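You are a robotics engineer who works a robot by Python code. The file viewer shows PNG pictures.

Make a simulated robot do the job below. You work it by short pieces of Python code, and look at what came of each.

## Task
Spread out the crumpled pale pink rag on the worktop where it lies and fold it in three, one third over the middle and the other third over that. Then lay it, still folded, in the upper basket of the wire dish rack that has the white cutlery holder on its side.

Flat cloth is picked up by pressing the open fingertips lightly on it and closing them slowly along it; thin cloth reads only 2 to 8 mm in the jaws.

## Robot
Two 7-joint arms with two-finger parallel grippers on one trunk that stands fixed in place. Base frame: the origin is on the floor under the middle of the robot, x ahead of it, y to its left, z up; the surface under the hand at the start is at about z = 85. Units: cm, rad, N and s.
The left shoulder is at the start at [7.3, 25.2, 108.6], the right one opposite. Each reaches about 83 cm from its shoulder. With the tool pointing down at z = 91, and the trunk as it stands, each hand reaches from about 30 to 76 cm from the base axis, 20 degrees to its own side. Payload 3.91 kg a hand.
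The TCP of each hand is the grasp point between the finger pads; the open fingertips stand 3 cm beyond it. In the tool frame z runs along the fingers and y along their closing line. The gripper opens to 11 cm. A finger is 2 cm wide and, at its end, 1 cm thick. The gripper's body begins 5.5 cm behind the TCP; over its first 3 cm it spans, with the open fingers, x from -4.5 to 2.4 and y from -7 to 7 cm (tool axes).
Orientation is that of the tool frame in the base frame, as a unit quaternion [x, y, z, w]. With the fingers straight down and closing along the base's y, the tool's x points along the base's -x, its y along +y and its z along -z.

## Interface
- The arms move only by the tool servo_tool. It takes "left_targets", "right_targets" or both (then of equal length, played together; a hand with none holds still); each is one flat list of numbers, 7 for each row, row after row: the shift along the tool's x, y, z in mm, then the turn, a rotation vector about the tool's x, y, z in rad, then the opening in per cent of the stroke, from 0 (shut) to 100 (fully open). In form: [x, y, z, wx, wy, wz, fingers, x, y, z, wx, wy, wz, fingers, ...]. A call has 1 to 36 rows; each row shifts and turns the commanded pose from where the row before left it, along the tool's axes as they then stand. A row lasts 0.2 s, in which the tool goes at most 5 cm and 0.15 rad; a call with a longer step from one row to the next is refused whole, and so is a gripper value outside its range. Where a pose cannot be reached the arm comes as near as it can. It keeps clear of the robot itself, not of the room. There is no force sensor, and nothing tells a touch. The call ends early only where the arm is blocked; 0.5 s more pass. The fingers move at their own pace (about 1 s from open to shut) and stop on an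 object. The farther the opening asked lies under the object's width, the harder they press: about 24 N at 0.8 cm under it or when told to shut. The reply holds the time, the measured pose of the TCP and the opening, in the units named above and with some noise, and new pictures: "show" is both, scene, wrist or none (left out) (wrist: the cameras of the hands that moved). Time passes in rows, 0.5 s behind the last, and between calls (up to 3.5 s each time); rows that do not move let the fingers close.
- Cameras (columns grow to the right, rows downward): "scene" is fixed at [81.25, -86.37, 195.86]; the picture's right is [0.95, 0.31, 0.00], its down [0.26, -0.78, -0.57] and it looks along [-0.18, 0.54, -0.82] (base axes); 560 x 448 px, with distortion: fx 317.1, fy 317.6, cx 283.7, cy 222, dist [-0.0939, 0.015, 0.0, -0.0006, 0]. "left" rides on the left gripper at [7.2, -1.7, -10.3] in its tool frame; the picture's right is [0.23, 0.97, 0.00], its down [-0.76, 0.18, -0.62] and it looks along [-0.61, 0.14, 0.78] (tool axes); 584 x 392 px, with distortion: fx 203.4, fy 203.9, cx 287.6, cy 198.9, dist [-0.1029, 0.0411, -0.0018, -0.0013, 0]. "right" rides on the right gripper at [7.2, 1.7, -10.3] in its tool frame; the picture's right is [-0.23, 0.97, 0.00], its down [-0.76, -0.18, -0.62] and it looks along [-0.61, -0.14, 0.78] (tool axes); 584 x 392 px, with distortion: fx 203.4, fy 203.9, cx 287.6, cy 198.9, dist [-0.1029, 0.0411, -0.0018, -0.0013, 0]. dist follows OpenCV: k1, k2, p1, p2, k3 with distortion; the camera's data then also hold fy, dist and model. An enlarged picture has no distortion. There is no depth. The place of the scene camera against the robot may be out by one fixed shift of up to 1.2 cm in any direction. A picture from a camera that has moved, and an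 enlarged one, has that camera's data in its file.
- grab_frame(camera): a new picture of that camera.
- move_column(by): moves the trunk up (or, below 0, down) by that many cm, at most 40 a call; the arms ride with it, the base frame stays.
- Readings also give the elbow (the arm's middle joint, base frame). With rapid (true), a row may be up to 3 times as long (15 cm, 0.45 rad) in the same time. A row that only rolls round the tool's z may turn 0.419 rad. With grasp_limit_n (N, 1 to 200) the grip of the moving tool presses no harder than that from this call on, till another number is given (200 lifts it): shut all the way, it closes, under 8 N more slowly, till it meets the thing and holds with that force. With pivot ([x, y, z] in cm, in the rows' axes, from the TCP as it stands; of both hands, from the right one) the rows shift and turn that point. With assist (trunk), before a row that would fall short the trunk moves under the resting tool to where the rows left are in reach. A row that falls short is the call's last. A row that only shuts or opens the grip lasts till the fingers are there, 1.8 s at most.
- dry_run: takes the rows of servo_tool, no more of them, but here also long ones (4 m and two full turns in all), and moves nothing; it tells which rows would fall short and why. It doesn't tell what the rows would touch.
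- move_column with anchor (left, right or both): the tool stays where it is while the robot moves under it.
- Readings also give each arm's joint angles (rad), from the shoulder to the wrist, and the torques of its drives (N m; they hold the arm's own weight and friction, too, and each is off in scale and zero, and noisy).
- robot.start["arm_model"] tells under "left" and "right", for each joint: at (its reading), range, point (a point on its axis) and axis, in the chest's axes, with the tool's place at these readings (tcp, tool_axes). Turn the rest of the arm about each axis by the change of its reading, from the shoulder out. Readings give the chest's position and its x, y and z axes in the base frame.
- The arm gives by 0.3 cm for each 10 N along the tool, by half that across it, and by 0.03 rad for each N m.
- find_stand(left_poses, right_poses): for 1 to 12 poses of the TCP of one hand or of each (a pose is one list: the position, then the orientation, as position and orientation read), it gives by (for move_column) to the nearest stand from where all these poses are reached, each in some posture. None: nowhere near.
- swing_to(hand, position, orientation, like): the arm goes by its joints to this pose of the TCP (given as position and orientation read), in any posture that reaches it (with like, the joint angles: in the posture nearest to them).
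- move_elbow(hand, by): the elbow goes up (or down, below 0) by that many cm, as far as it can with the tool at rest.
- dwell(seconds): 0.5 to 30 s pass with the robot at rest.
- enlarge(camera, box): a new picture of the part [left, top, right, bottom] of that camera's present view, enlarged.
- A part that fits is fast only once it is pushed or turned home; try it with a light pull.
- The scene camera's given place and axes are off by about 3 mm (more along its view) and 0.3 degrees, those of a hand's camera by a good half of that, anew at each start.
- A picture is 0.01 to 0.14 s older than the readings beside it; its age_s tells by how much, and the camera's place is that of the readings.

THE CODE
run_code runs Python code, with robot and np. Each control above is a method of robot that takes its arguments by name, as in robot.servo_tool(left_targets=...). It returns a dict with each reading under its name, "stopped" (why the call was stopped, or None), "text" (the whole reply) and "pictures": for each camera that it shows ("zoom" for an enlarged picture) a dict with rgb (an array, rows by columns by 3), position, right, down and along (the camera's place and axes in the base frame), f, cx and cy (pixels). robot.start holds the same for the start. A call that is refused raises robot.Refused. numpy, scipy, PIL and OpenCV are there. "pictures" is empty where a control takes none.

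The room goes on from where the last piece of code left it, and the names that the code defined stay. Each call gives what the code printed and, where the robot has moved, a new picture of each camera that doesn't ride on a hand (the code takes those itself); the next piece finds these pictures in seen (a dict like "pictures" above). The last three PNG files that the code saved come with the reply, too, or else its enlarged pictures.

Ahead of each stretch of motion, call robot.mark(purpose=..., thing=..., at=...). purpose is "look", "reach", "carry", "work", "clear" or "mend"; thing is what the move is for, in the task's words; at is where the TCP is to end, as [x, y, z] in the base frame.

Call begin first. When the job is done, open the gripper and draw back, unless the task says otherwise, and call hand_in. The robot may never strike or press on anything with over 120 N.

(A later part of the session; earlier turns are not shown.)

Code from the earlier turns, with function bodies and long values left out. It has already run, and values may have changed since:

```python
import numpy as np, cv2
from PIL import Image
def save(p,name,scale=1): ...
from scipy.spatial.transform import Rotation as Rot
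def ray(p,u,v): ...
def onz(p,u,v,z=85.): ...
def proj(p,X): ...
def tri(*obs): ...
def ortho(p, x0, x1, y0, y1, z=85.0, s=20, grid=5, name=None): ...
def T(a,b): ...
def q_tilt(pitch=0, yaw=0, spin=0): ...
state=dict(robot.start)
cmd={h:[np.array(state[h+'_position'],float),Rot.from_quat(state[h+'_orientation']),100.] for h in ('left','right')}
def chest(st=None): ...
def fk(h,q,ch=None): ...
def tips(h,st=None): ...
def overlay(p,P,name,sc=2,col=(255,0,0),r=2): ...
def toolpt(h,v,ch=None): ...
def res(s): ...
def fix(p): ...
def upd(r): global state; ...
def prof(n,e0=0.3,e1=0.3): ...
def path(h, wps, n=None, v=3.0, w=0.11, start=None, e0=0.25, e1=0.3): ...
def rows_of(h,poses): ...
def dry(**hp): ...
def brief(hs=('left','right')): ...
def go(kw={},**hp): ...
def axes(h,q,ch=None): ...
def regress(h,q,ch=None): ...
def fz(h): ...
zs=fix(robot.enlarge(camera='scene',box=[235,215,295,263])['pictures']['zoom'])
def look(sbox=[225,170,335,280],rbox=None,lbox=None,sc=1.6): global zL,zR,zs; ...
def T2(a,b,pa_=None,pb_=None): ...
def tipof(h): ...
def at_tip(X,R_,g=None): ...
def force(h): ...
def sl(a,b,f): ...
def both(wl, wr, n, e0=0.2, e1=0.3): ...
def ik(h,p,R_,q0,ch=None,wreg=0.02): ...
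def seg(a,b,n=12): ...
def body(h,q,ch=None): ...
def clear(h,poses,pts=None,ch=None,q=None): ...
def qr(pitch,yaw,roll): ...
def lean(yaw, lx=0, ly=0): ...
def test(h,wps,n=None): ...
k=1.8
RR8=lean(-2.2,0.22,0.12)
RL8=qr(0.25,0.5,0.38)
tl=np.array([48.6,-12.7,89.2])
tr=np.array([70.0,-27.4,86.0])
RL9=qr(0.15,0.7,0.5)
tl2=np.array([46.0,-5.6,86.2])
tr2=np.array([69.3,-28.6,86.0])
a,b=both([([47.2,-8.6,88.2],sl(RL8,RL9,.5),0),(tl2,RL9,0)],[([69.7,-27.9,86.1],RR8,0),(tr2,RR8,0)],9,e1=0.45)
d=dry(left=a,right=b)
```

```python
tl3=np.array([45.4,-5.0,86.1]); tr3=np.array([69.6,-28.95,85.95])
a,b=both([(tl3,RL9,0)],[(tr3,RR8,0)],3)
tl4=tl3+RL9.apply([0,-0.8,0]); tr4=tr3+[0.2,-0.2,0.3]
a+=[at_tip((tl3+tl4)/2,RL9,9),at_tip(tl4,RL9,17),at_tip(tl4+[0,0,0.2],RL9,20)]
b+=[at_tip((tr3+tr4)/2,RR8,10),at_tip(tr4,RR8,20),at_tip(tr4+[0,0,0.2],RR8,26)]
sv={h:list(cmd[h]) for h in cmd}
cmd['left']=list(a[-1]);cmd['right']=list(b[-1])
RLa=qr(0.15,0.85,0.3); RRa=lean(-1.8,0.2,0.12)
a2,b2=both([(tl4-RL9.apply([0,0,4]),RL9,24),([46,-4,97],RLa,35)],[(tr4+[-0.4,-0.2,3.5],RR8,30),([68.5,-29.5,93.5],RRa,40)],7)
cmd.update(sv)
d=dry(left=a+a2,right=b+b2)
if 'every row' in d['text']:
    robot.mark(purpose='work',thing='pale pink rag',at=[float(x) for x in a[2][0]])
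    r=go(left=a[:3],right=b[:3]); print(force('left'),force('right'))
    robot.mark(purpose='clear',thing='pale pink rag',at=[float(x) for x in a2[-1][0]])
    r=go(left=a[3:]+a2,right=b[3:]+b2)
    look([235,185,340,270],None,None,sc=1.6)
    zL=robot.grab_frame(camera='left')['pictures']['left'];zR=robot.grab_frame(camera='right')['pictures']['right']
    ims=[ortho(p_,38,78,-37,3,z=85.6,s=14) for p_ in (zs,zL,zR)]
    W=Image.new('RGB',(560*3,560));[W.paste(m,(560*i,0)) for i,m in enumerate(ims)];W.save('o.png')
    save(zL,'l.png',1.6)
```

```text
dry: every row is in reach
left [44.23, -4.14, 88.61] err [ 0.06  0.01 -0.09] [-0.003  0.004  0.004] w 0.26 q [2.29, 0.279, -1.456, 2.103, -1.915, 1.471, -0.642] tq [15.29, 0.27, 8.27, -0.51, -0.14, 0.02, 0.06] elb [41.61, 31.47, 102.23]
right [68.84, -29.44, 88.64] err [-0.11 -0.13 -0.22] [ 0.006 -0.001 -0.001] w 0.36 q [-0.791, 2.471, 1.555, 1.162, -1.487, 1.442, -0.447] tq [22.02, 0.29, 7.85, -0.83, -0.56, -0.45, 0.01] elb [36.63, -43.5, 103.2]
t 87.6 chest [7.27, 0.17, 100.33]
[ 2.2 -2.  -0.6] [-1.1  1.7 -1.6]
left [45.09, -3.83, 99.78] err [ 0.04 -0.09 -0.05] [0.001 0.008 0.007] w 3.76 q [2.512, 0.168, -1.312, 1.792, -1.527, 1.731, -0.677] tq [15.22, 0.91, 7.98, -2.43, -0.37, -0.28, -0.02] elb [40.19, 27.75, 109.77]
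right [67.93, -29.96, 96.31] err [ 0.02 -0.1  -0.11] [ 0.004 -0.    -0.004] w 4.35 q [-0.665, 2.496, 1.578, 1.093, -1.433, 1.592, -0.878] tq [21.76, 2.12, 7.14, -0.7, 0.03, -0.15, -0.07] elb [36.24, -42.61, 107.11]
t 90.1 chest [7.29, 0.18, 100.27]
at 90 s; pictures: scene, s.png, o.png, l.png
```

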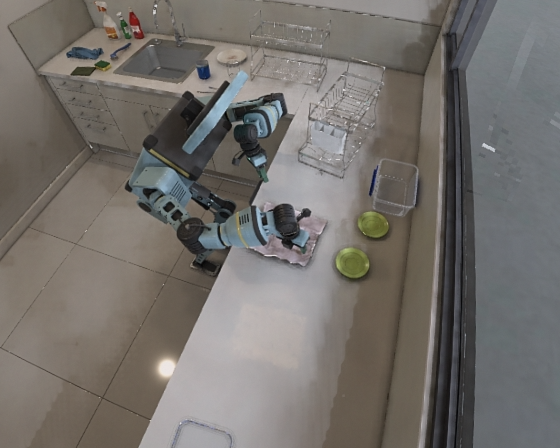

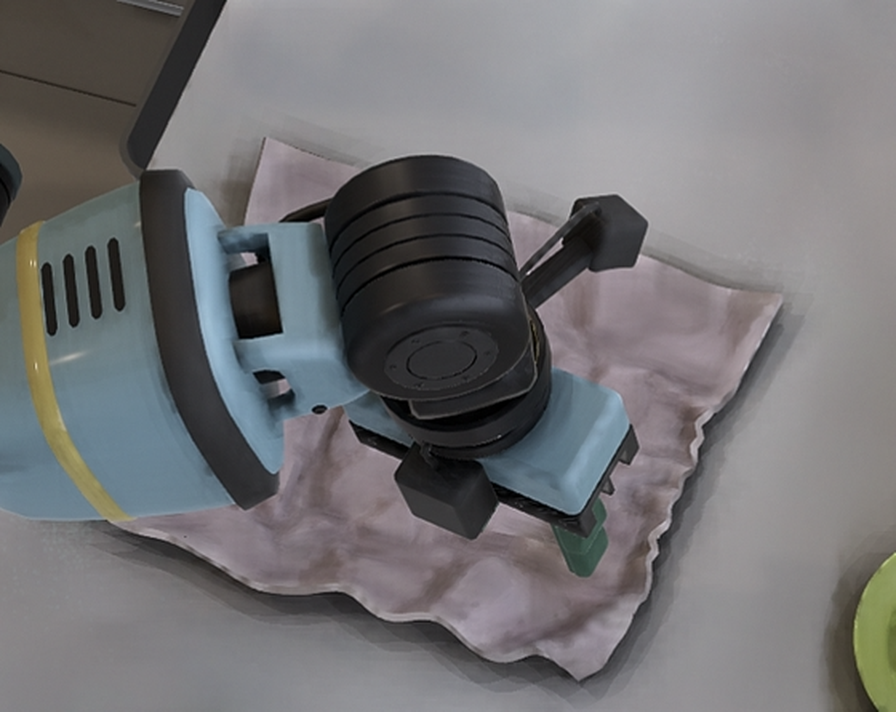

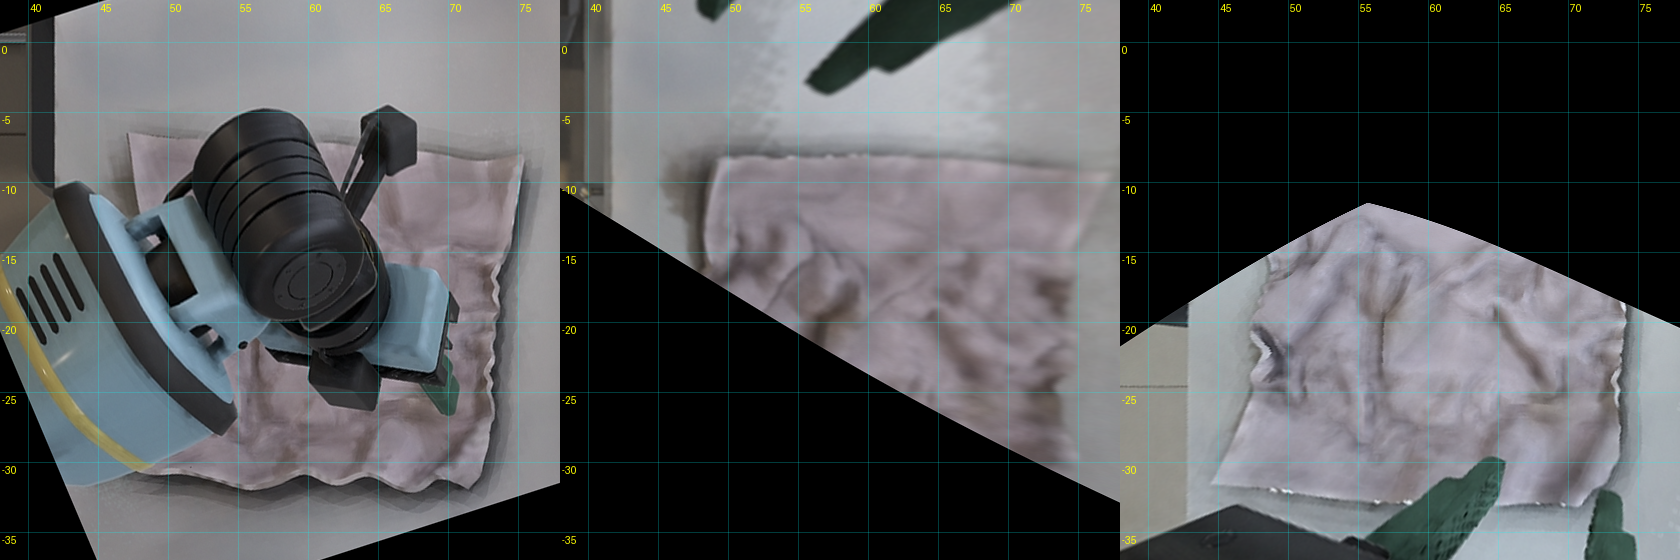

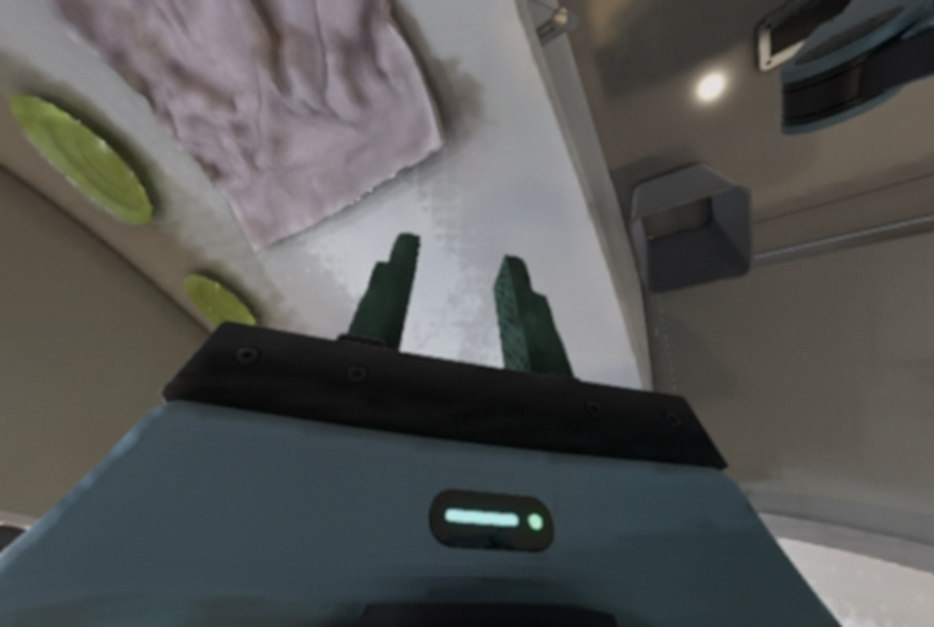

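```python
k=1.6
print('C3',T2((265,138),(443,145),zs,zL))
print('C2',T2((782,294),(257,250),zs,zL))
zRf=zR; zs_f=zs
z5=robot.enlarge(camera='right',box=[0,0,350,235])['pictures']['zoom']; save(z5,'r.png',2)
z6=robot.enlarge(camera='left',box=[20,0,300,180])['pictures']['zoom']; save(z6,'l.png',2)
save(zR,'r2.png',2)
```

```text
C3 (array([48.  , -8.36, 88.22]), array([0.1, 0.1]))
C2 (array([75.3 , -9.05, 86.64]), array([0.27, 0.27]))
at 90 s; pictures: r.png, l.png, r2.png
```

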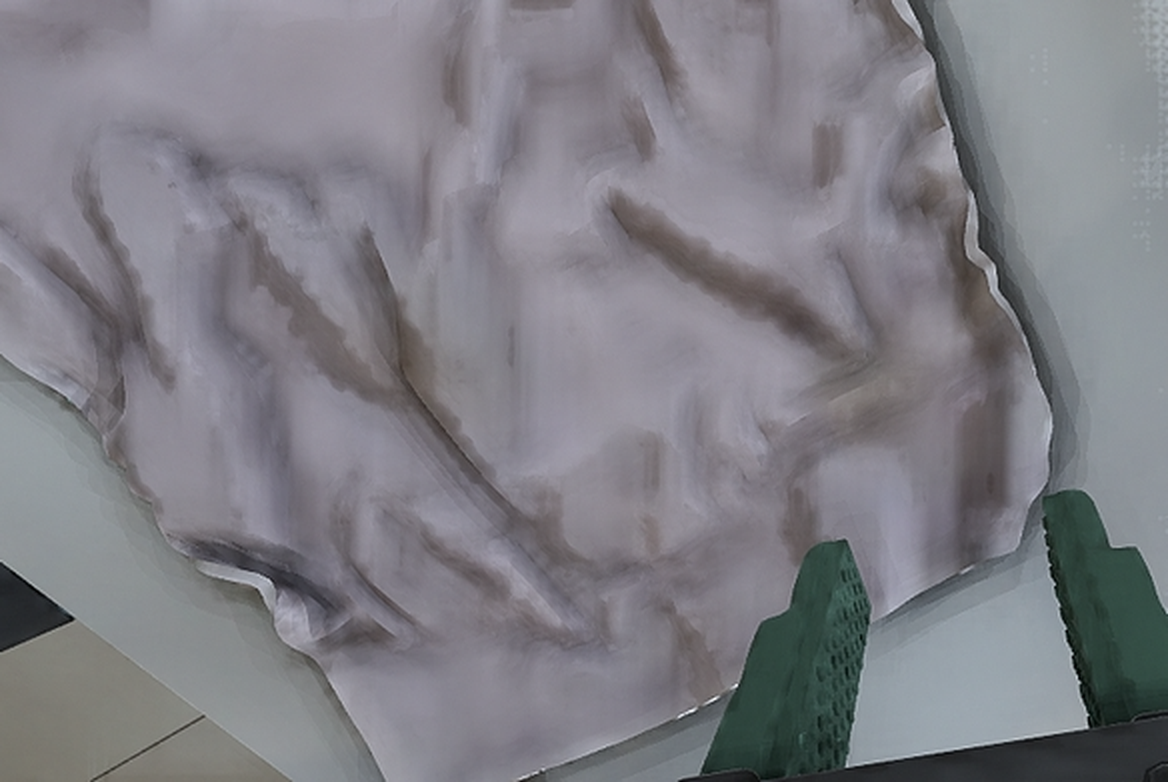

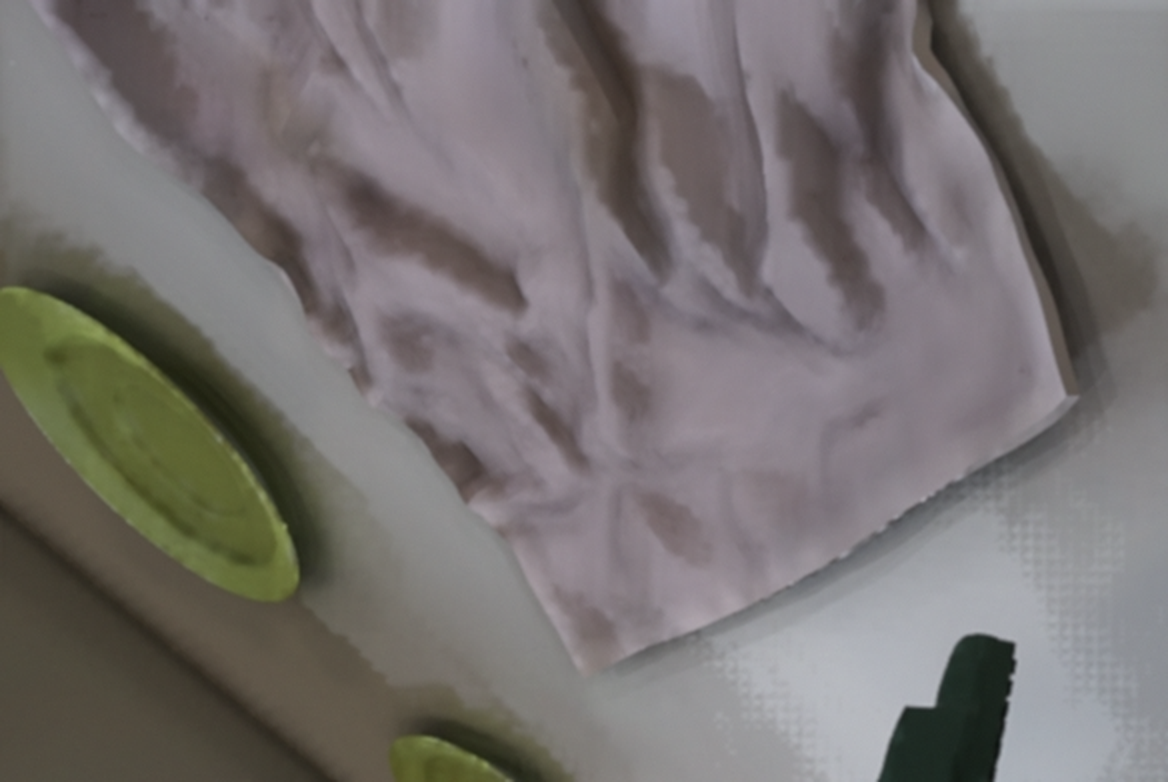

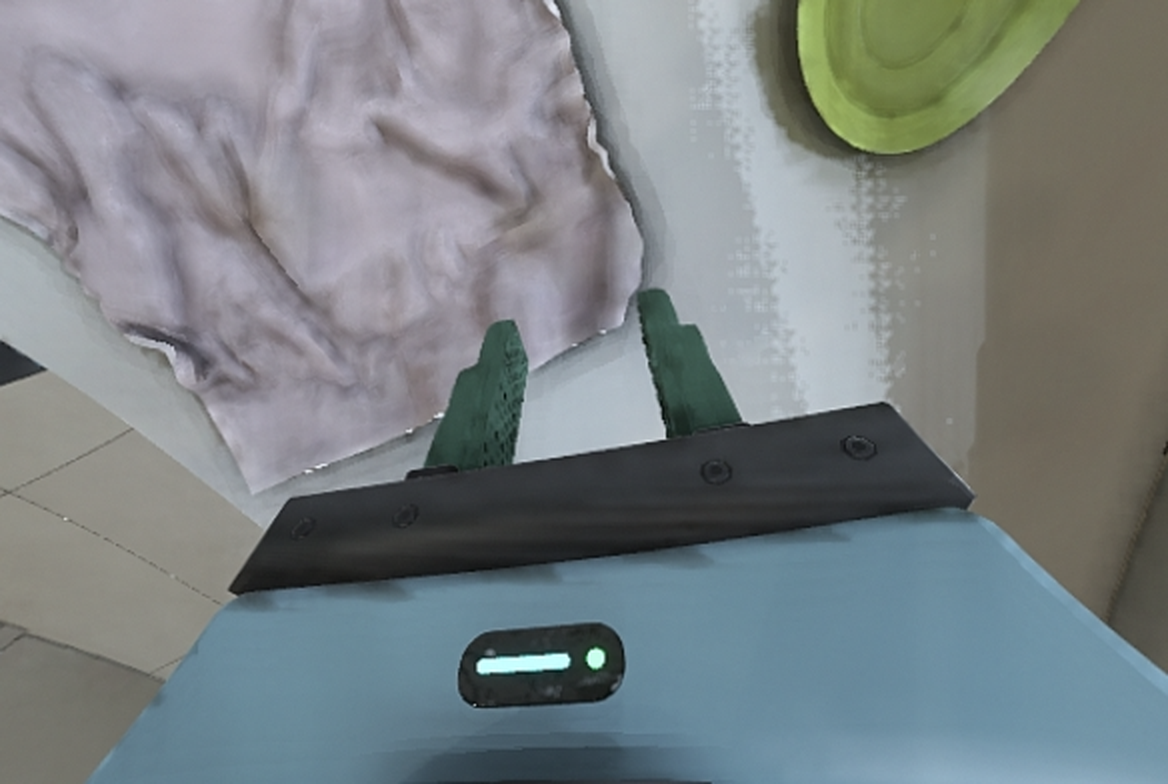

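```python
RLb=qr(0.15,0.3,0.33); RRb=qr(0.1,-0.3,-0.05)
a,b=both([([48,-7.5,93],RLb,42),([48,-7.5,93],RLb,42)],[([57,-31,96],sl(cmd['right'][1],RRb,.5),42),([46,-31,92.5],RRb,42)],17)
a=path('left',[at_tip([47.8,-7.7,92.5],RLb,42)],n=17)
d=dry(left=a,right=b)
if 'every row' in d['text']:
    robot.mark(purpose='reach',thing='pale pink rag',at=[float(x) for x in b[-1][0]])
    r=go(left=a,right=b)
    look([235,185,340,270],[170,30,430,220],[170,30,430,220],sc=1.8)
```

```text
dry: every row is in reach
left [47.15, -6.93, 95.21] err [ 0.04 -0.03 -0.1 ] [ 0.004  0.002 -0.001] w 4.56 q [2.36, 0.173, -1.318, 1.759, -1.609, 1.546, -1.262] tq [16.88, -0.03, 8.76, -1.28, -0.23, -0.41, 0.0] elb [41.6, 28.02, 105.24]
right [45.57, -31.04, 95.29] err [-0.1   0.01 -0.19] [-0.001  0.004  0.   ] w 4.56 q [-0.606, 2.009, 1.663, 2.054, -1.328, 1.773, -1.888] tq [12.8, 3.13, 7.42, -2.33, -0.13, -0.11, 0.01] elb [24.8, -53.85, 104.7]
t 94.1 chest [7.28, 0.16, 100.3]
at 94 s; pictures: scene, s.png, r.png, l.png
```

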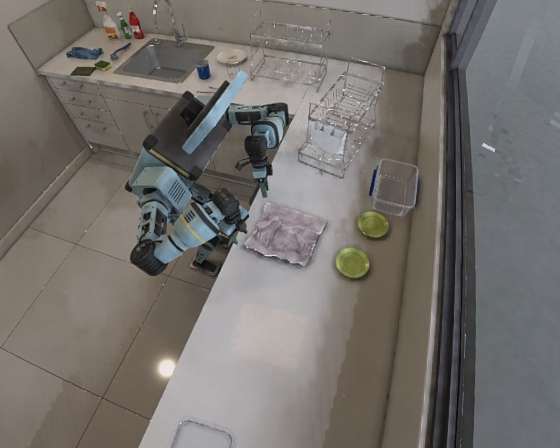

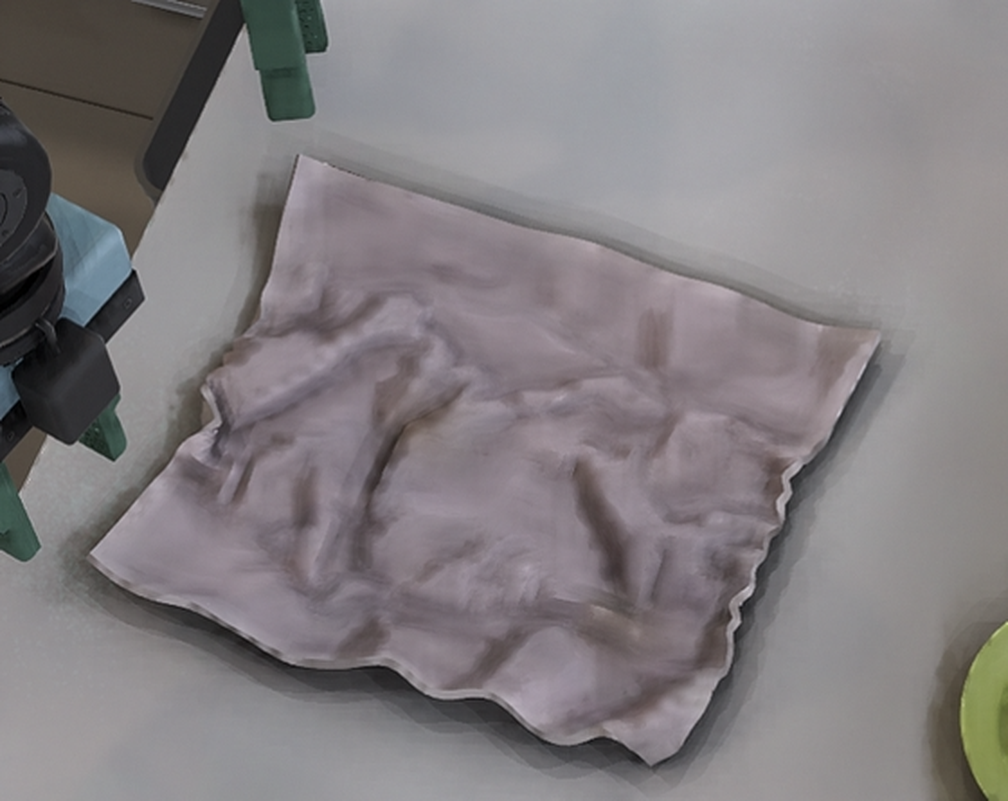

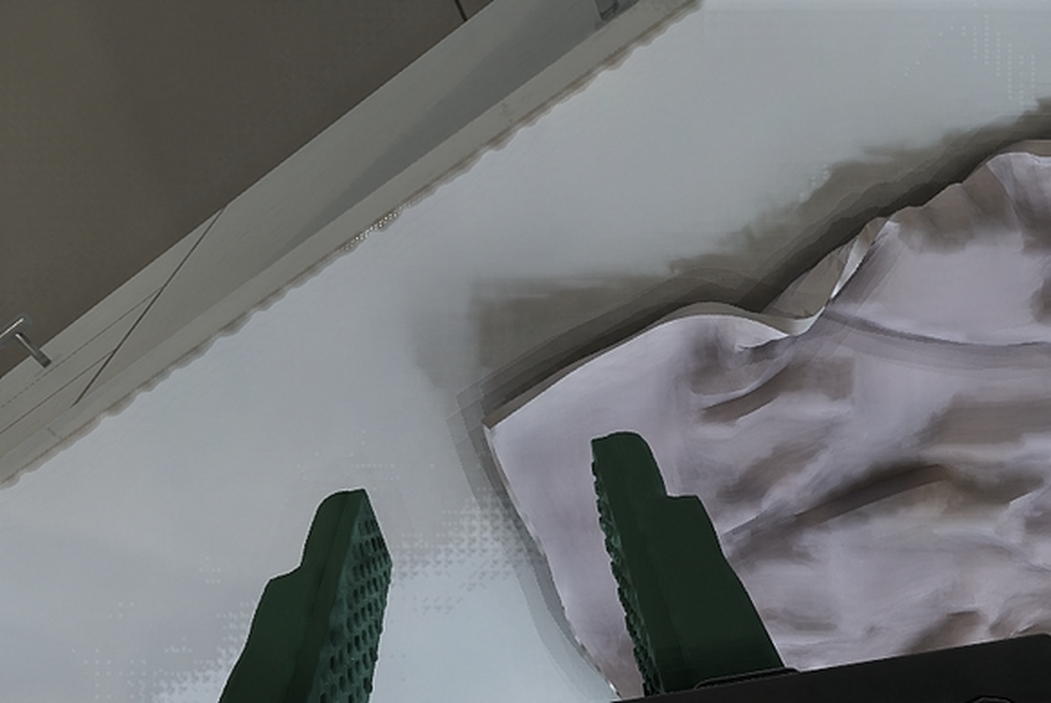

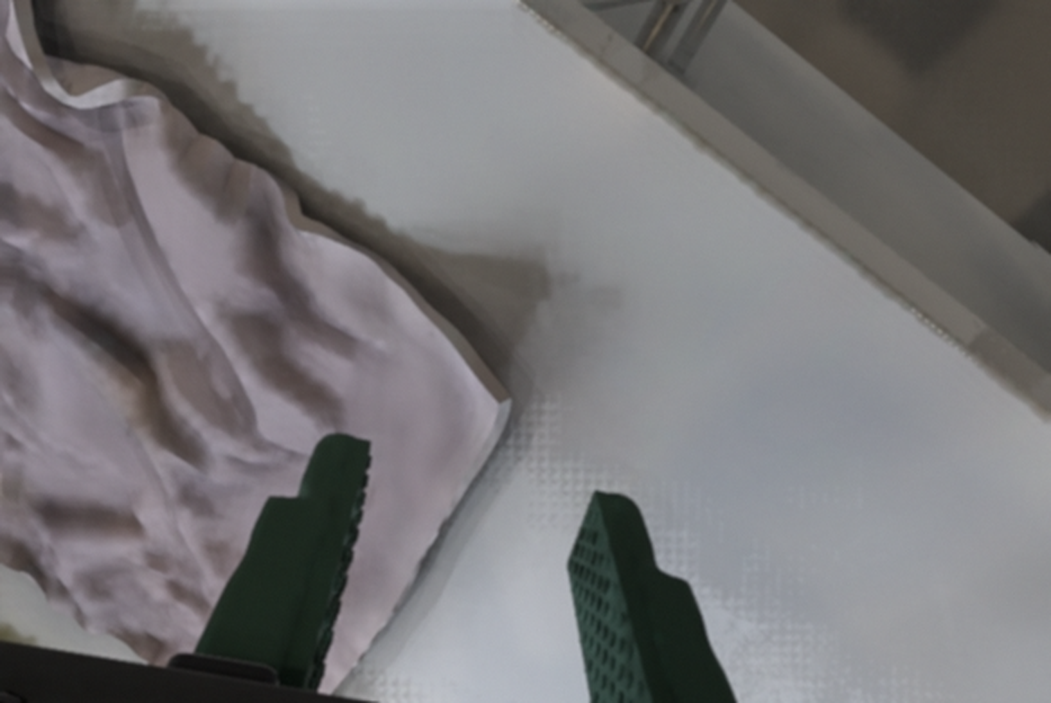

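```python
k=1.8
print('C4',T2((91,553),(489,430),zs,zR))
print('C3',T2((299,156),(500,404),zs,zL))
def ragmask(p):
    a=p['rgb'].astype(int); m=((a[...,0]-a[...,1]>6)&(a[...,2]-a[...,1]>-2)).astype('uint8')
    m=cv2.morphologyEx(m,cv2.MORPH_CLOSE,np.ones((7,7)));m=cv2.morphologyEx(m,cv2.MORPH_OPEN,np.ones((5,5)))
    c=max(cv2.findContours(m,cv2.RETR_EXTERNAL,cv2.CHAIN_APPROX_NONE)[0],key=cv2.contourArea)[:,0]
    return c
def area(p,z=86.):
    c=ragmask(p); P=np.array([onz(p,u,v,z)[:2] for u,v in c[::3]],np.float32)
    return cv2.contourArea(P),cv2.minAreaRect(P)
print(area(zs))
ortho(zs,38,80,-38,4,z=86,s=22,name='o.png')
```

```text
C4 (array([ 46.73, -30.63,  87.77]), array([0.07, 0.07]))
C3 (array([48.03, -8.59, 88.35]), array([0.01, 0.01]))
(611.4208883421006, ((60.76062774658203, -19.789724349975586), (24.73130989074707, 28.100887298583984), 87.4522933959961))
at 94 s; pictures: o.png
```

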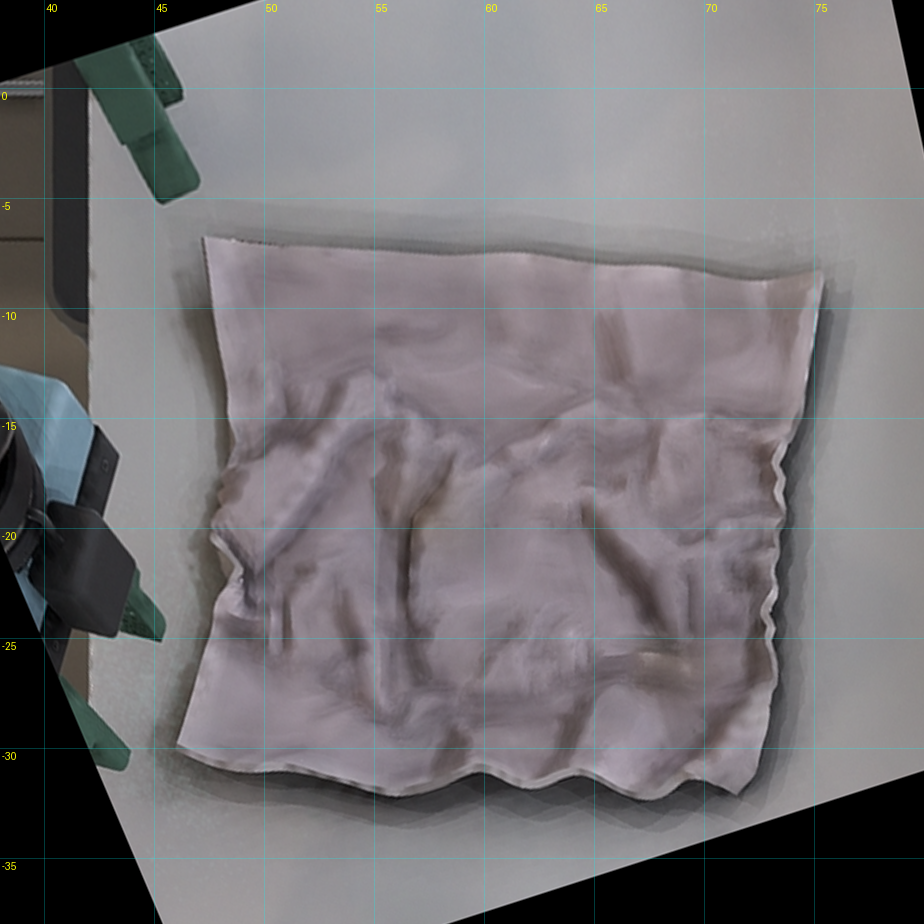

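```python
RRc=qr(0.15,-0.2,-0.3)
tl=np.array([49.3,-10.0,86.55]); tr=np.array([48.1,-29.4,86.5])
a,b=both([(tl+[-0.7,1.0,3],RLb,44),(tl,RLb,42)],[(tr+[-0.8,-1.0,3],RRc,44),(tr,RRc,42)],7,e1=0.4)
for i,g in enumerate((30,18,6,0)):
    a.append(at_tip(tl+[0,0,-0.1*(i+1)],RLb,g)); b.append(at_tip(tr+[0,0,-0.12*(i+1)],RRc,g))
d=dry(left=a,right=b)
if 'every row' in d['text']:
    robot.mark(purpose='reach',thing='pale pink rag',at=[float(x) for x in a[-1][0]])
    r=go(left=a,right=b); print(force('left'),force('right'))
    look([235,185,340,270],[200,70,400,210],[200,70,400,210],sc=1.6)
```

```text
dry: every row is in reach
left [48.61, -9.25, 88.96] err [ 0.   -0.05  0.  ] [-0.     0.003 -0.003] w 0.21 q [2.269, 0.12, -1.407, 1.71, -1.723, 1.463, -1.269] tq [16.98, -0.15, 8.8, -0.43, -0.3, -0.49, -0.02] elb [42.29, 26.35, 101.65]
right [47.52, -30.26, 88.84] err [ 0.02 -0.08 -0.01] [ 0.002  0.005 -0.002] w 0.24 q [-0.77, 1.878, 1.635, 2.105, -1.388, 1.408, -2.11] tq [12.17, 1.49, 8.33, -0.84, -0.01, -0.33, 0.01] elb [21.67, -55.94, 101.16]
t 96.6 chest [7.39, -0.01, 100.11]
[ 0.2  0.6 -0. ] [ 0.8  0.7 -1.5]
at 97 s; pictures: scene, s.png, r.png, l.png
```

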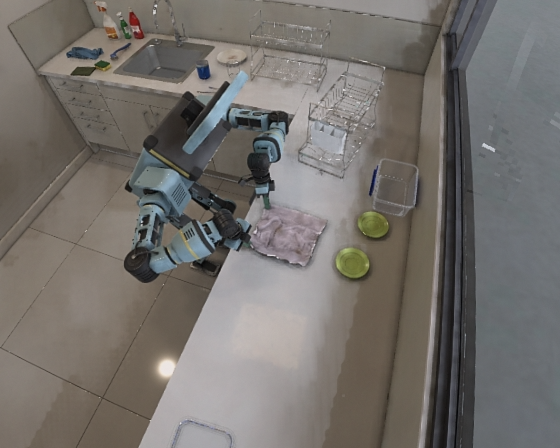

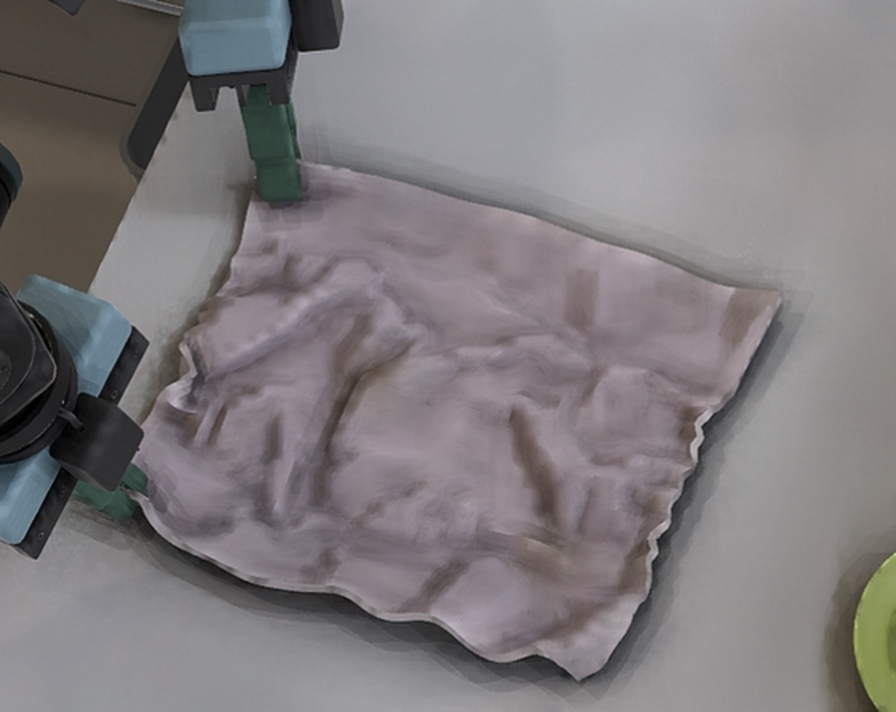

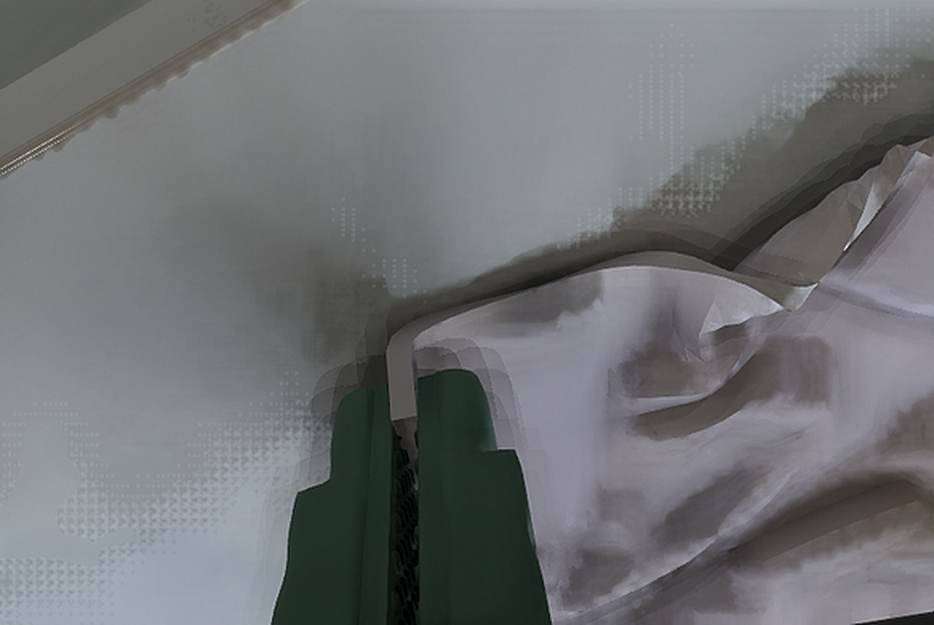

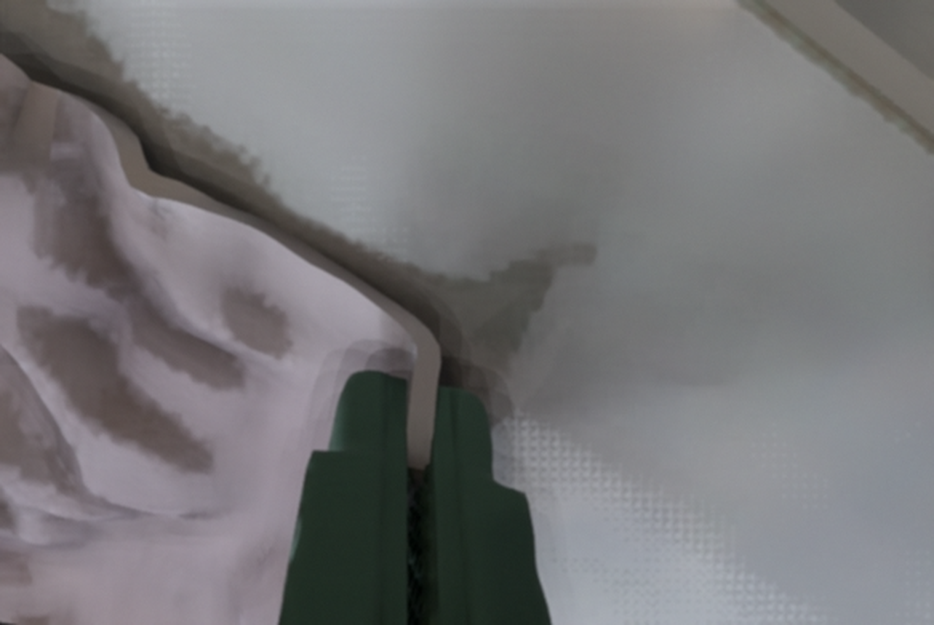

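```python
RLd=qr(0.1,0.15,0.5);RRd=qr(0.1,-0.15,-0.5)
tl=np.array([45.3,-6.2,86.1]); tr=np.array([45.4,-28.9,86.1])
a,b=both([(tl,RLd,0)],[(tr,RRd,0)],7,e1=0.45)
d=dry(left=a,right=b)
if 'every row' in d['text']:
    robot.mark(purpose='work',thing='pale pink rag',at=[float(x) for x in a[-1][0]])
    r=go(left=a,right=b); print(force('left'),force('right'))
    look([235,185,340,270],[200,20,460,200],None,sc=1.6); print(area(zs))
    ortho(zs,38,80,-38,4,z=86,s=22,name='o.png')
```

```text
dry: every row is in reach
left [44.92, -4.89, 88.86] err [ 0.09 -0.07  0.14] [ 0.005  0.001 -0.002] w 0.21 q [2.175, 0.358, -1.342, 2.0, -1.702, 1.309, -1.365] tq [15.87, -0.31, 8.57, -0.68, -0.01, -0.25, -0.06] elb [41.31, 34.56, 98.84]
right [44.82, -30.37, 88.74] err [-0.11 -0.09  0.02] [-0.001  0.006  0.007] w 0.24 q [-0.81, 1.744, 1.637, 2.131, -1.201, 1.272, -2.288] tq [10.36, 1.56, 7.61, -1.46, -0.01, -0.31, -0.05] elb [17.49, -57.12, 100.21]
t 98.4 chest [7.35, -0.02, 100.07]
[ 0.5 -1.9 -0.1] [-0.2  2.   0.5]
(607.14682086217, ((57.02080154418945, -17.144588470458984), (25.096921920776367, 27.52178382873535), 87.6823959350586))
at 99 s; pictures: scene, s.png, r.png, o.png
```

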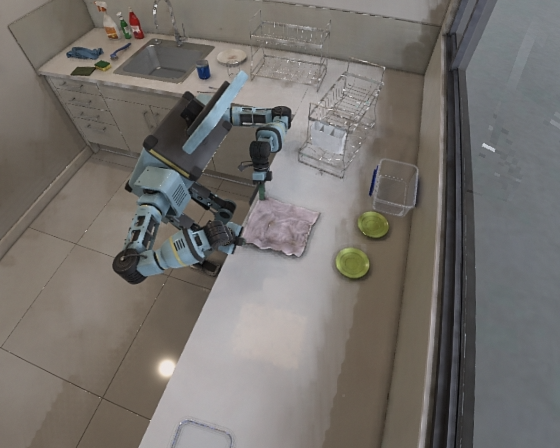

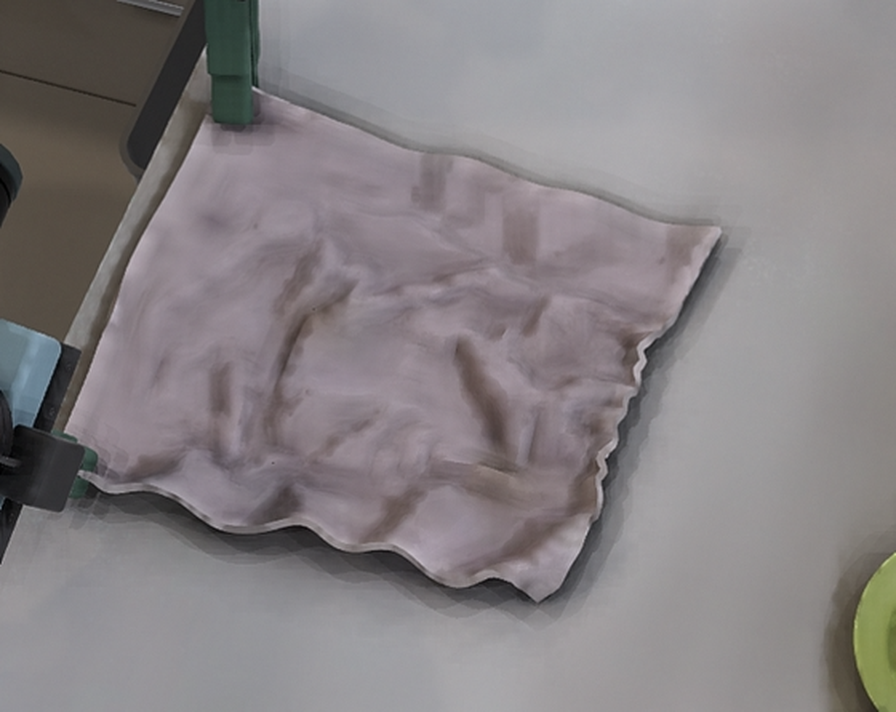

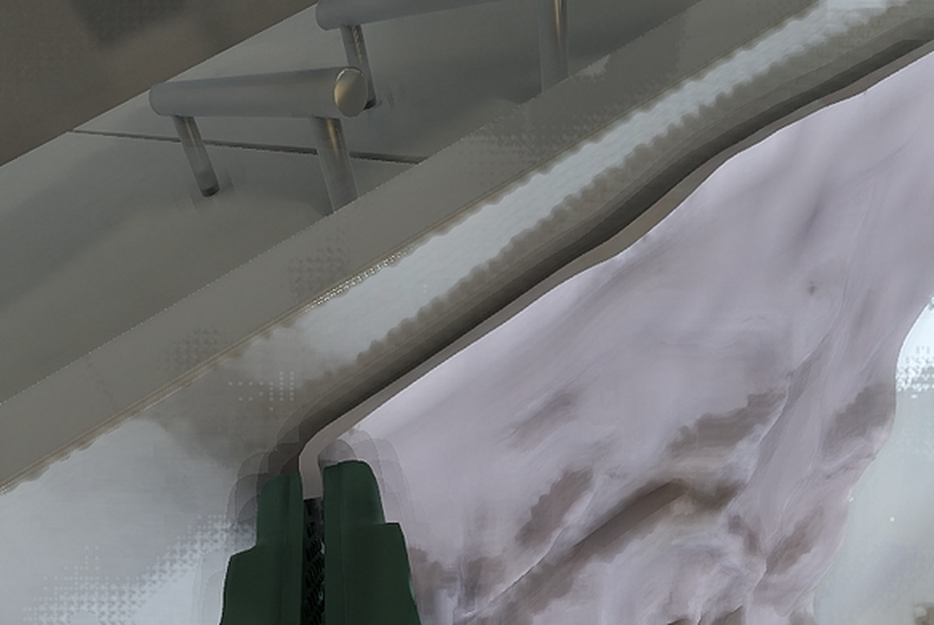

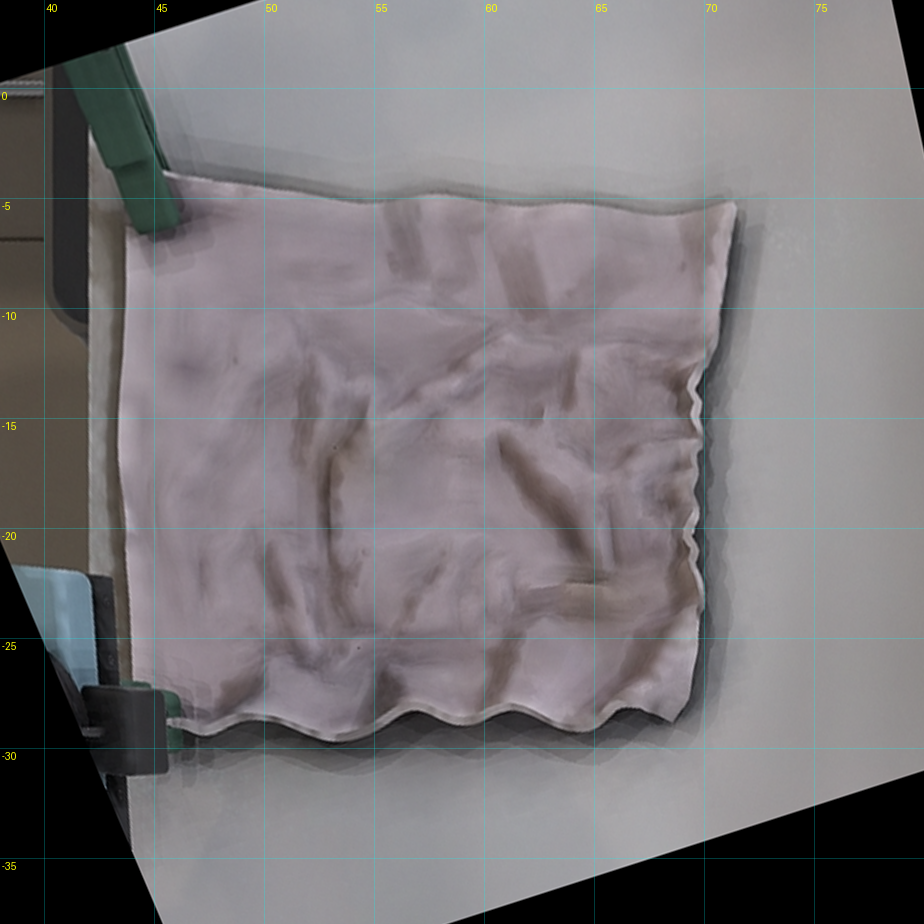

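```python
tl=np.array([45.3,-5.7,86.0]); tr=np.array([45.4,-29.4,86.0])
a,b=both([(tl,RLd,0)],[(tr,RRd,0)],3)
robot.mark(purpose='work',thing='pale pink rag',at=[float(x) for x in a[-1][0]])
r=go(left=a,right=b); print(force('left'),force('right'))
def tipm(h): return np.array(state[h+'_position'])+Rot.from_quat(state[h+'_orientation']).apply([0,0,3])
print(np.linalg.norm(tipm('left')-tipm('right')))
for i in range(2):
    upd(robot.dwell(seconds=1.0)); print(force('left'),force('right'),np.linalg.norm(tipm('left')-tipm('right')).round(2),state['left_width'],state['right_width'])
look([235,185,340,270],[200,20,460,200],[130,20,390,200],sc=1.6); print(area(zs))
```

```text
left [44.82, -4.42, 88.71] err [-0.01 -0.1   0.09] [ 0.008  0.002 -0.003] w 0.27 q [2.169, 0.37, -1.34, 2.011, -1.705, 1.304, -1.367] tq [16.0, 1.01, 8.37, -0.81, -0.13, 0.5, -0.13] elb [41.21, 34.44, 98.7]
right [44.77, -30.58, 88.6] err [-0.16  0.2  -0.02] [-0.006  0.006  0.002] w 0.25 q [-0.81, 1.735, 1.634, 2.128, -1.194, 1.272, -2.306] tq [10.37, -0.65, 7.96, -2.6, -0.66, 0.32, -0.09] elb [17.33, -57.38, 100.06]
t 99.4 chest [7.36, -0.02, 100.06]
[ 0.1 -5.9 -0.6] [ 0.5  7.5 -0.9]
23.35273789459764
[ 0.4 -6.8 -0.6] [ 0.7  7.6 -1. ] 23.35 0.27 0.25
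[ 0.5 -6.9 -0.6] [ 0.7  7.7 -0.8] 23.35 0.27 0.25
(610.0830015290958, ((56.92488479614258, -17.195159912109375), (25.423715591430664, 27.296964645385742), 87.5684814453125))
at 101 s; pictures: scene, s.png, r.png, l.png
```

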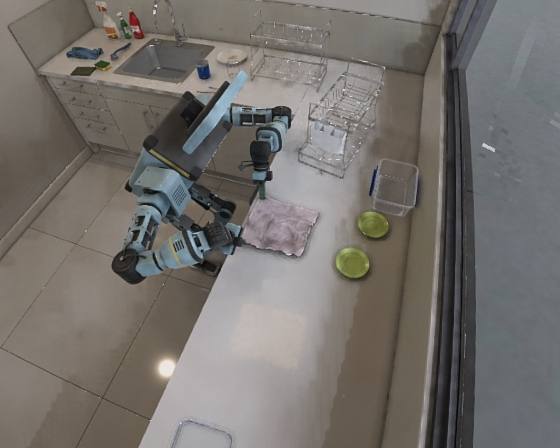

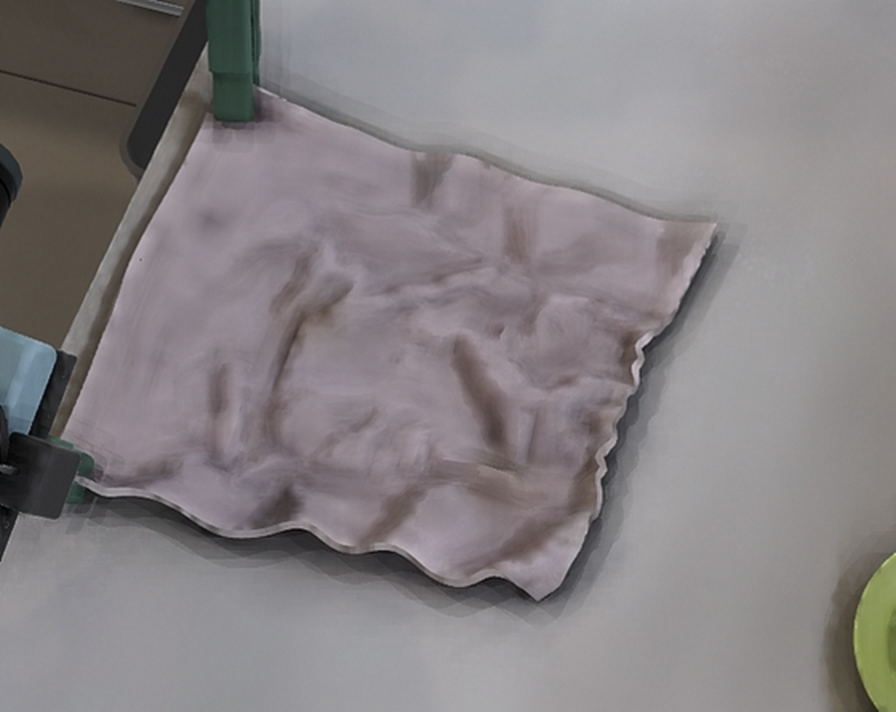

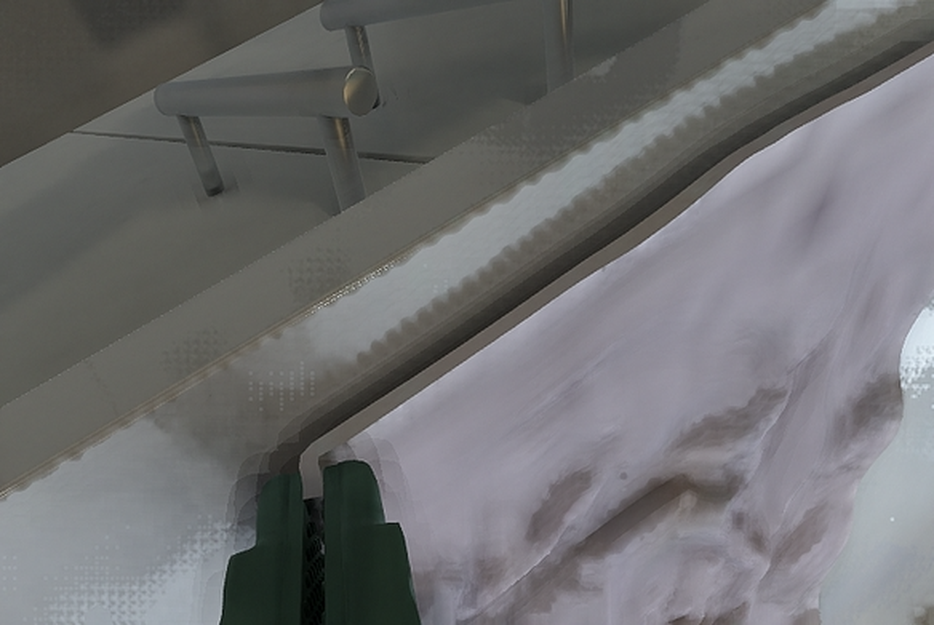

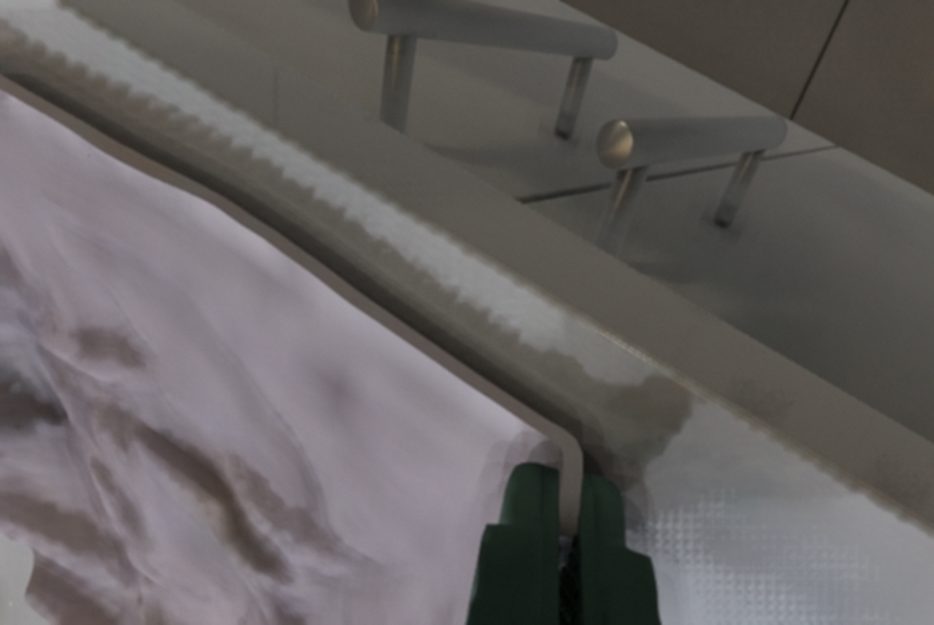

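```python
tl=np.array([45.3,-6.5,85.95]); tr=np.array([45.4,-28.6,85.95])
a,b=both([(tl,RLd,0)],[(tr,RRd,0)],3)
tl4=tl+RLd.apply([0,-0.7,0]); tr4=tr+RRd.apply([0,0.7,0])
a+=[at_tip((tl+tl4)/2,RLd,8),at_tip(tl4,RLd,16),at_tip(tl4+[0,0,0.1],RLd,18)]
b+=[at_tip((tr+tr4)/2,RRd,8),at_tip(tr4,RRd,16),at_tip(tr4+[0,0,0.1],RRd,18)]
sv={h:list(cmd[h]) for h in cmd}
cmd['left']=list(a[-1]);cmd['right']=list(b[-1])
RLa=qr(0.1,0.4,0.35); RRa=qr(0.1,-0.4,-0.35)
a2,b2=both([(tl4-RLd.apply([0,0,3.5]),RLd,20),([46,-3.5,94],RLa,30)],[(tr4-RRd.apply([0,0,3.5]),RRd,20),([45.5,-31.5,94],RRa,30)],6)
cmd.update(sv)
d=dry(left=a+a2,right=b+b2)
if 'every row' in d['text']:
    robot.mark(purpose='clear',thing='pale pink rag',at=[float(x) for x in a2[-1][0]])
    r=go(left=a+a2,right=b+b2)
    look([235,185,340,270],[170,0,450,200],[130,0,410,200],sc=1.6); print(area(zs))
    ortho(zs,38,80,-38,4,z=86,s=22,name='o.png')
```

```text
dry: every row is in reach
left [45.38, -2.6, 96.84] err [0.04 0.06 0.04] [ 0.004  0.004 -0.005] w 3.34 q [2.386, 0.298, -1.278, 1.892, -1.529, 1.562, -1.131] tq [15.88, -0.58, 8.26, -2.4, -0.29, -0.5, 0.01] elb [40.84, 32.05, 105.66]
right [44.79, -32.45, 96.74] err [-0.05 -0.11 -0.06] [0.001 0.006 0.008] w 3.25 q [-0.576, 1.82, 1.677, 2.086, -1.223, 1.56, -1.925] tq [11.21, 3.45, 7.72, -2.07, 0.02, -0.34, -0.07] elb [19.15, -56.64, 103.13]
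t 104.7 chest [7.35, -0.02, 100.07]
(612.6456516675325, ((56.9965705871582, -17.15323829650879), (24.997406005859375, 27.94886589050293), 88.86073303222656))
at 105 s; pictures: scene, r.png, l.png, o.png
```

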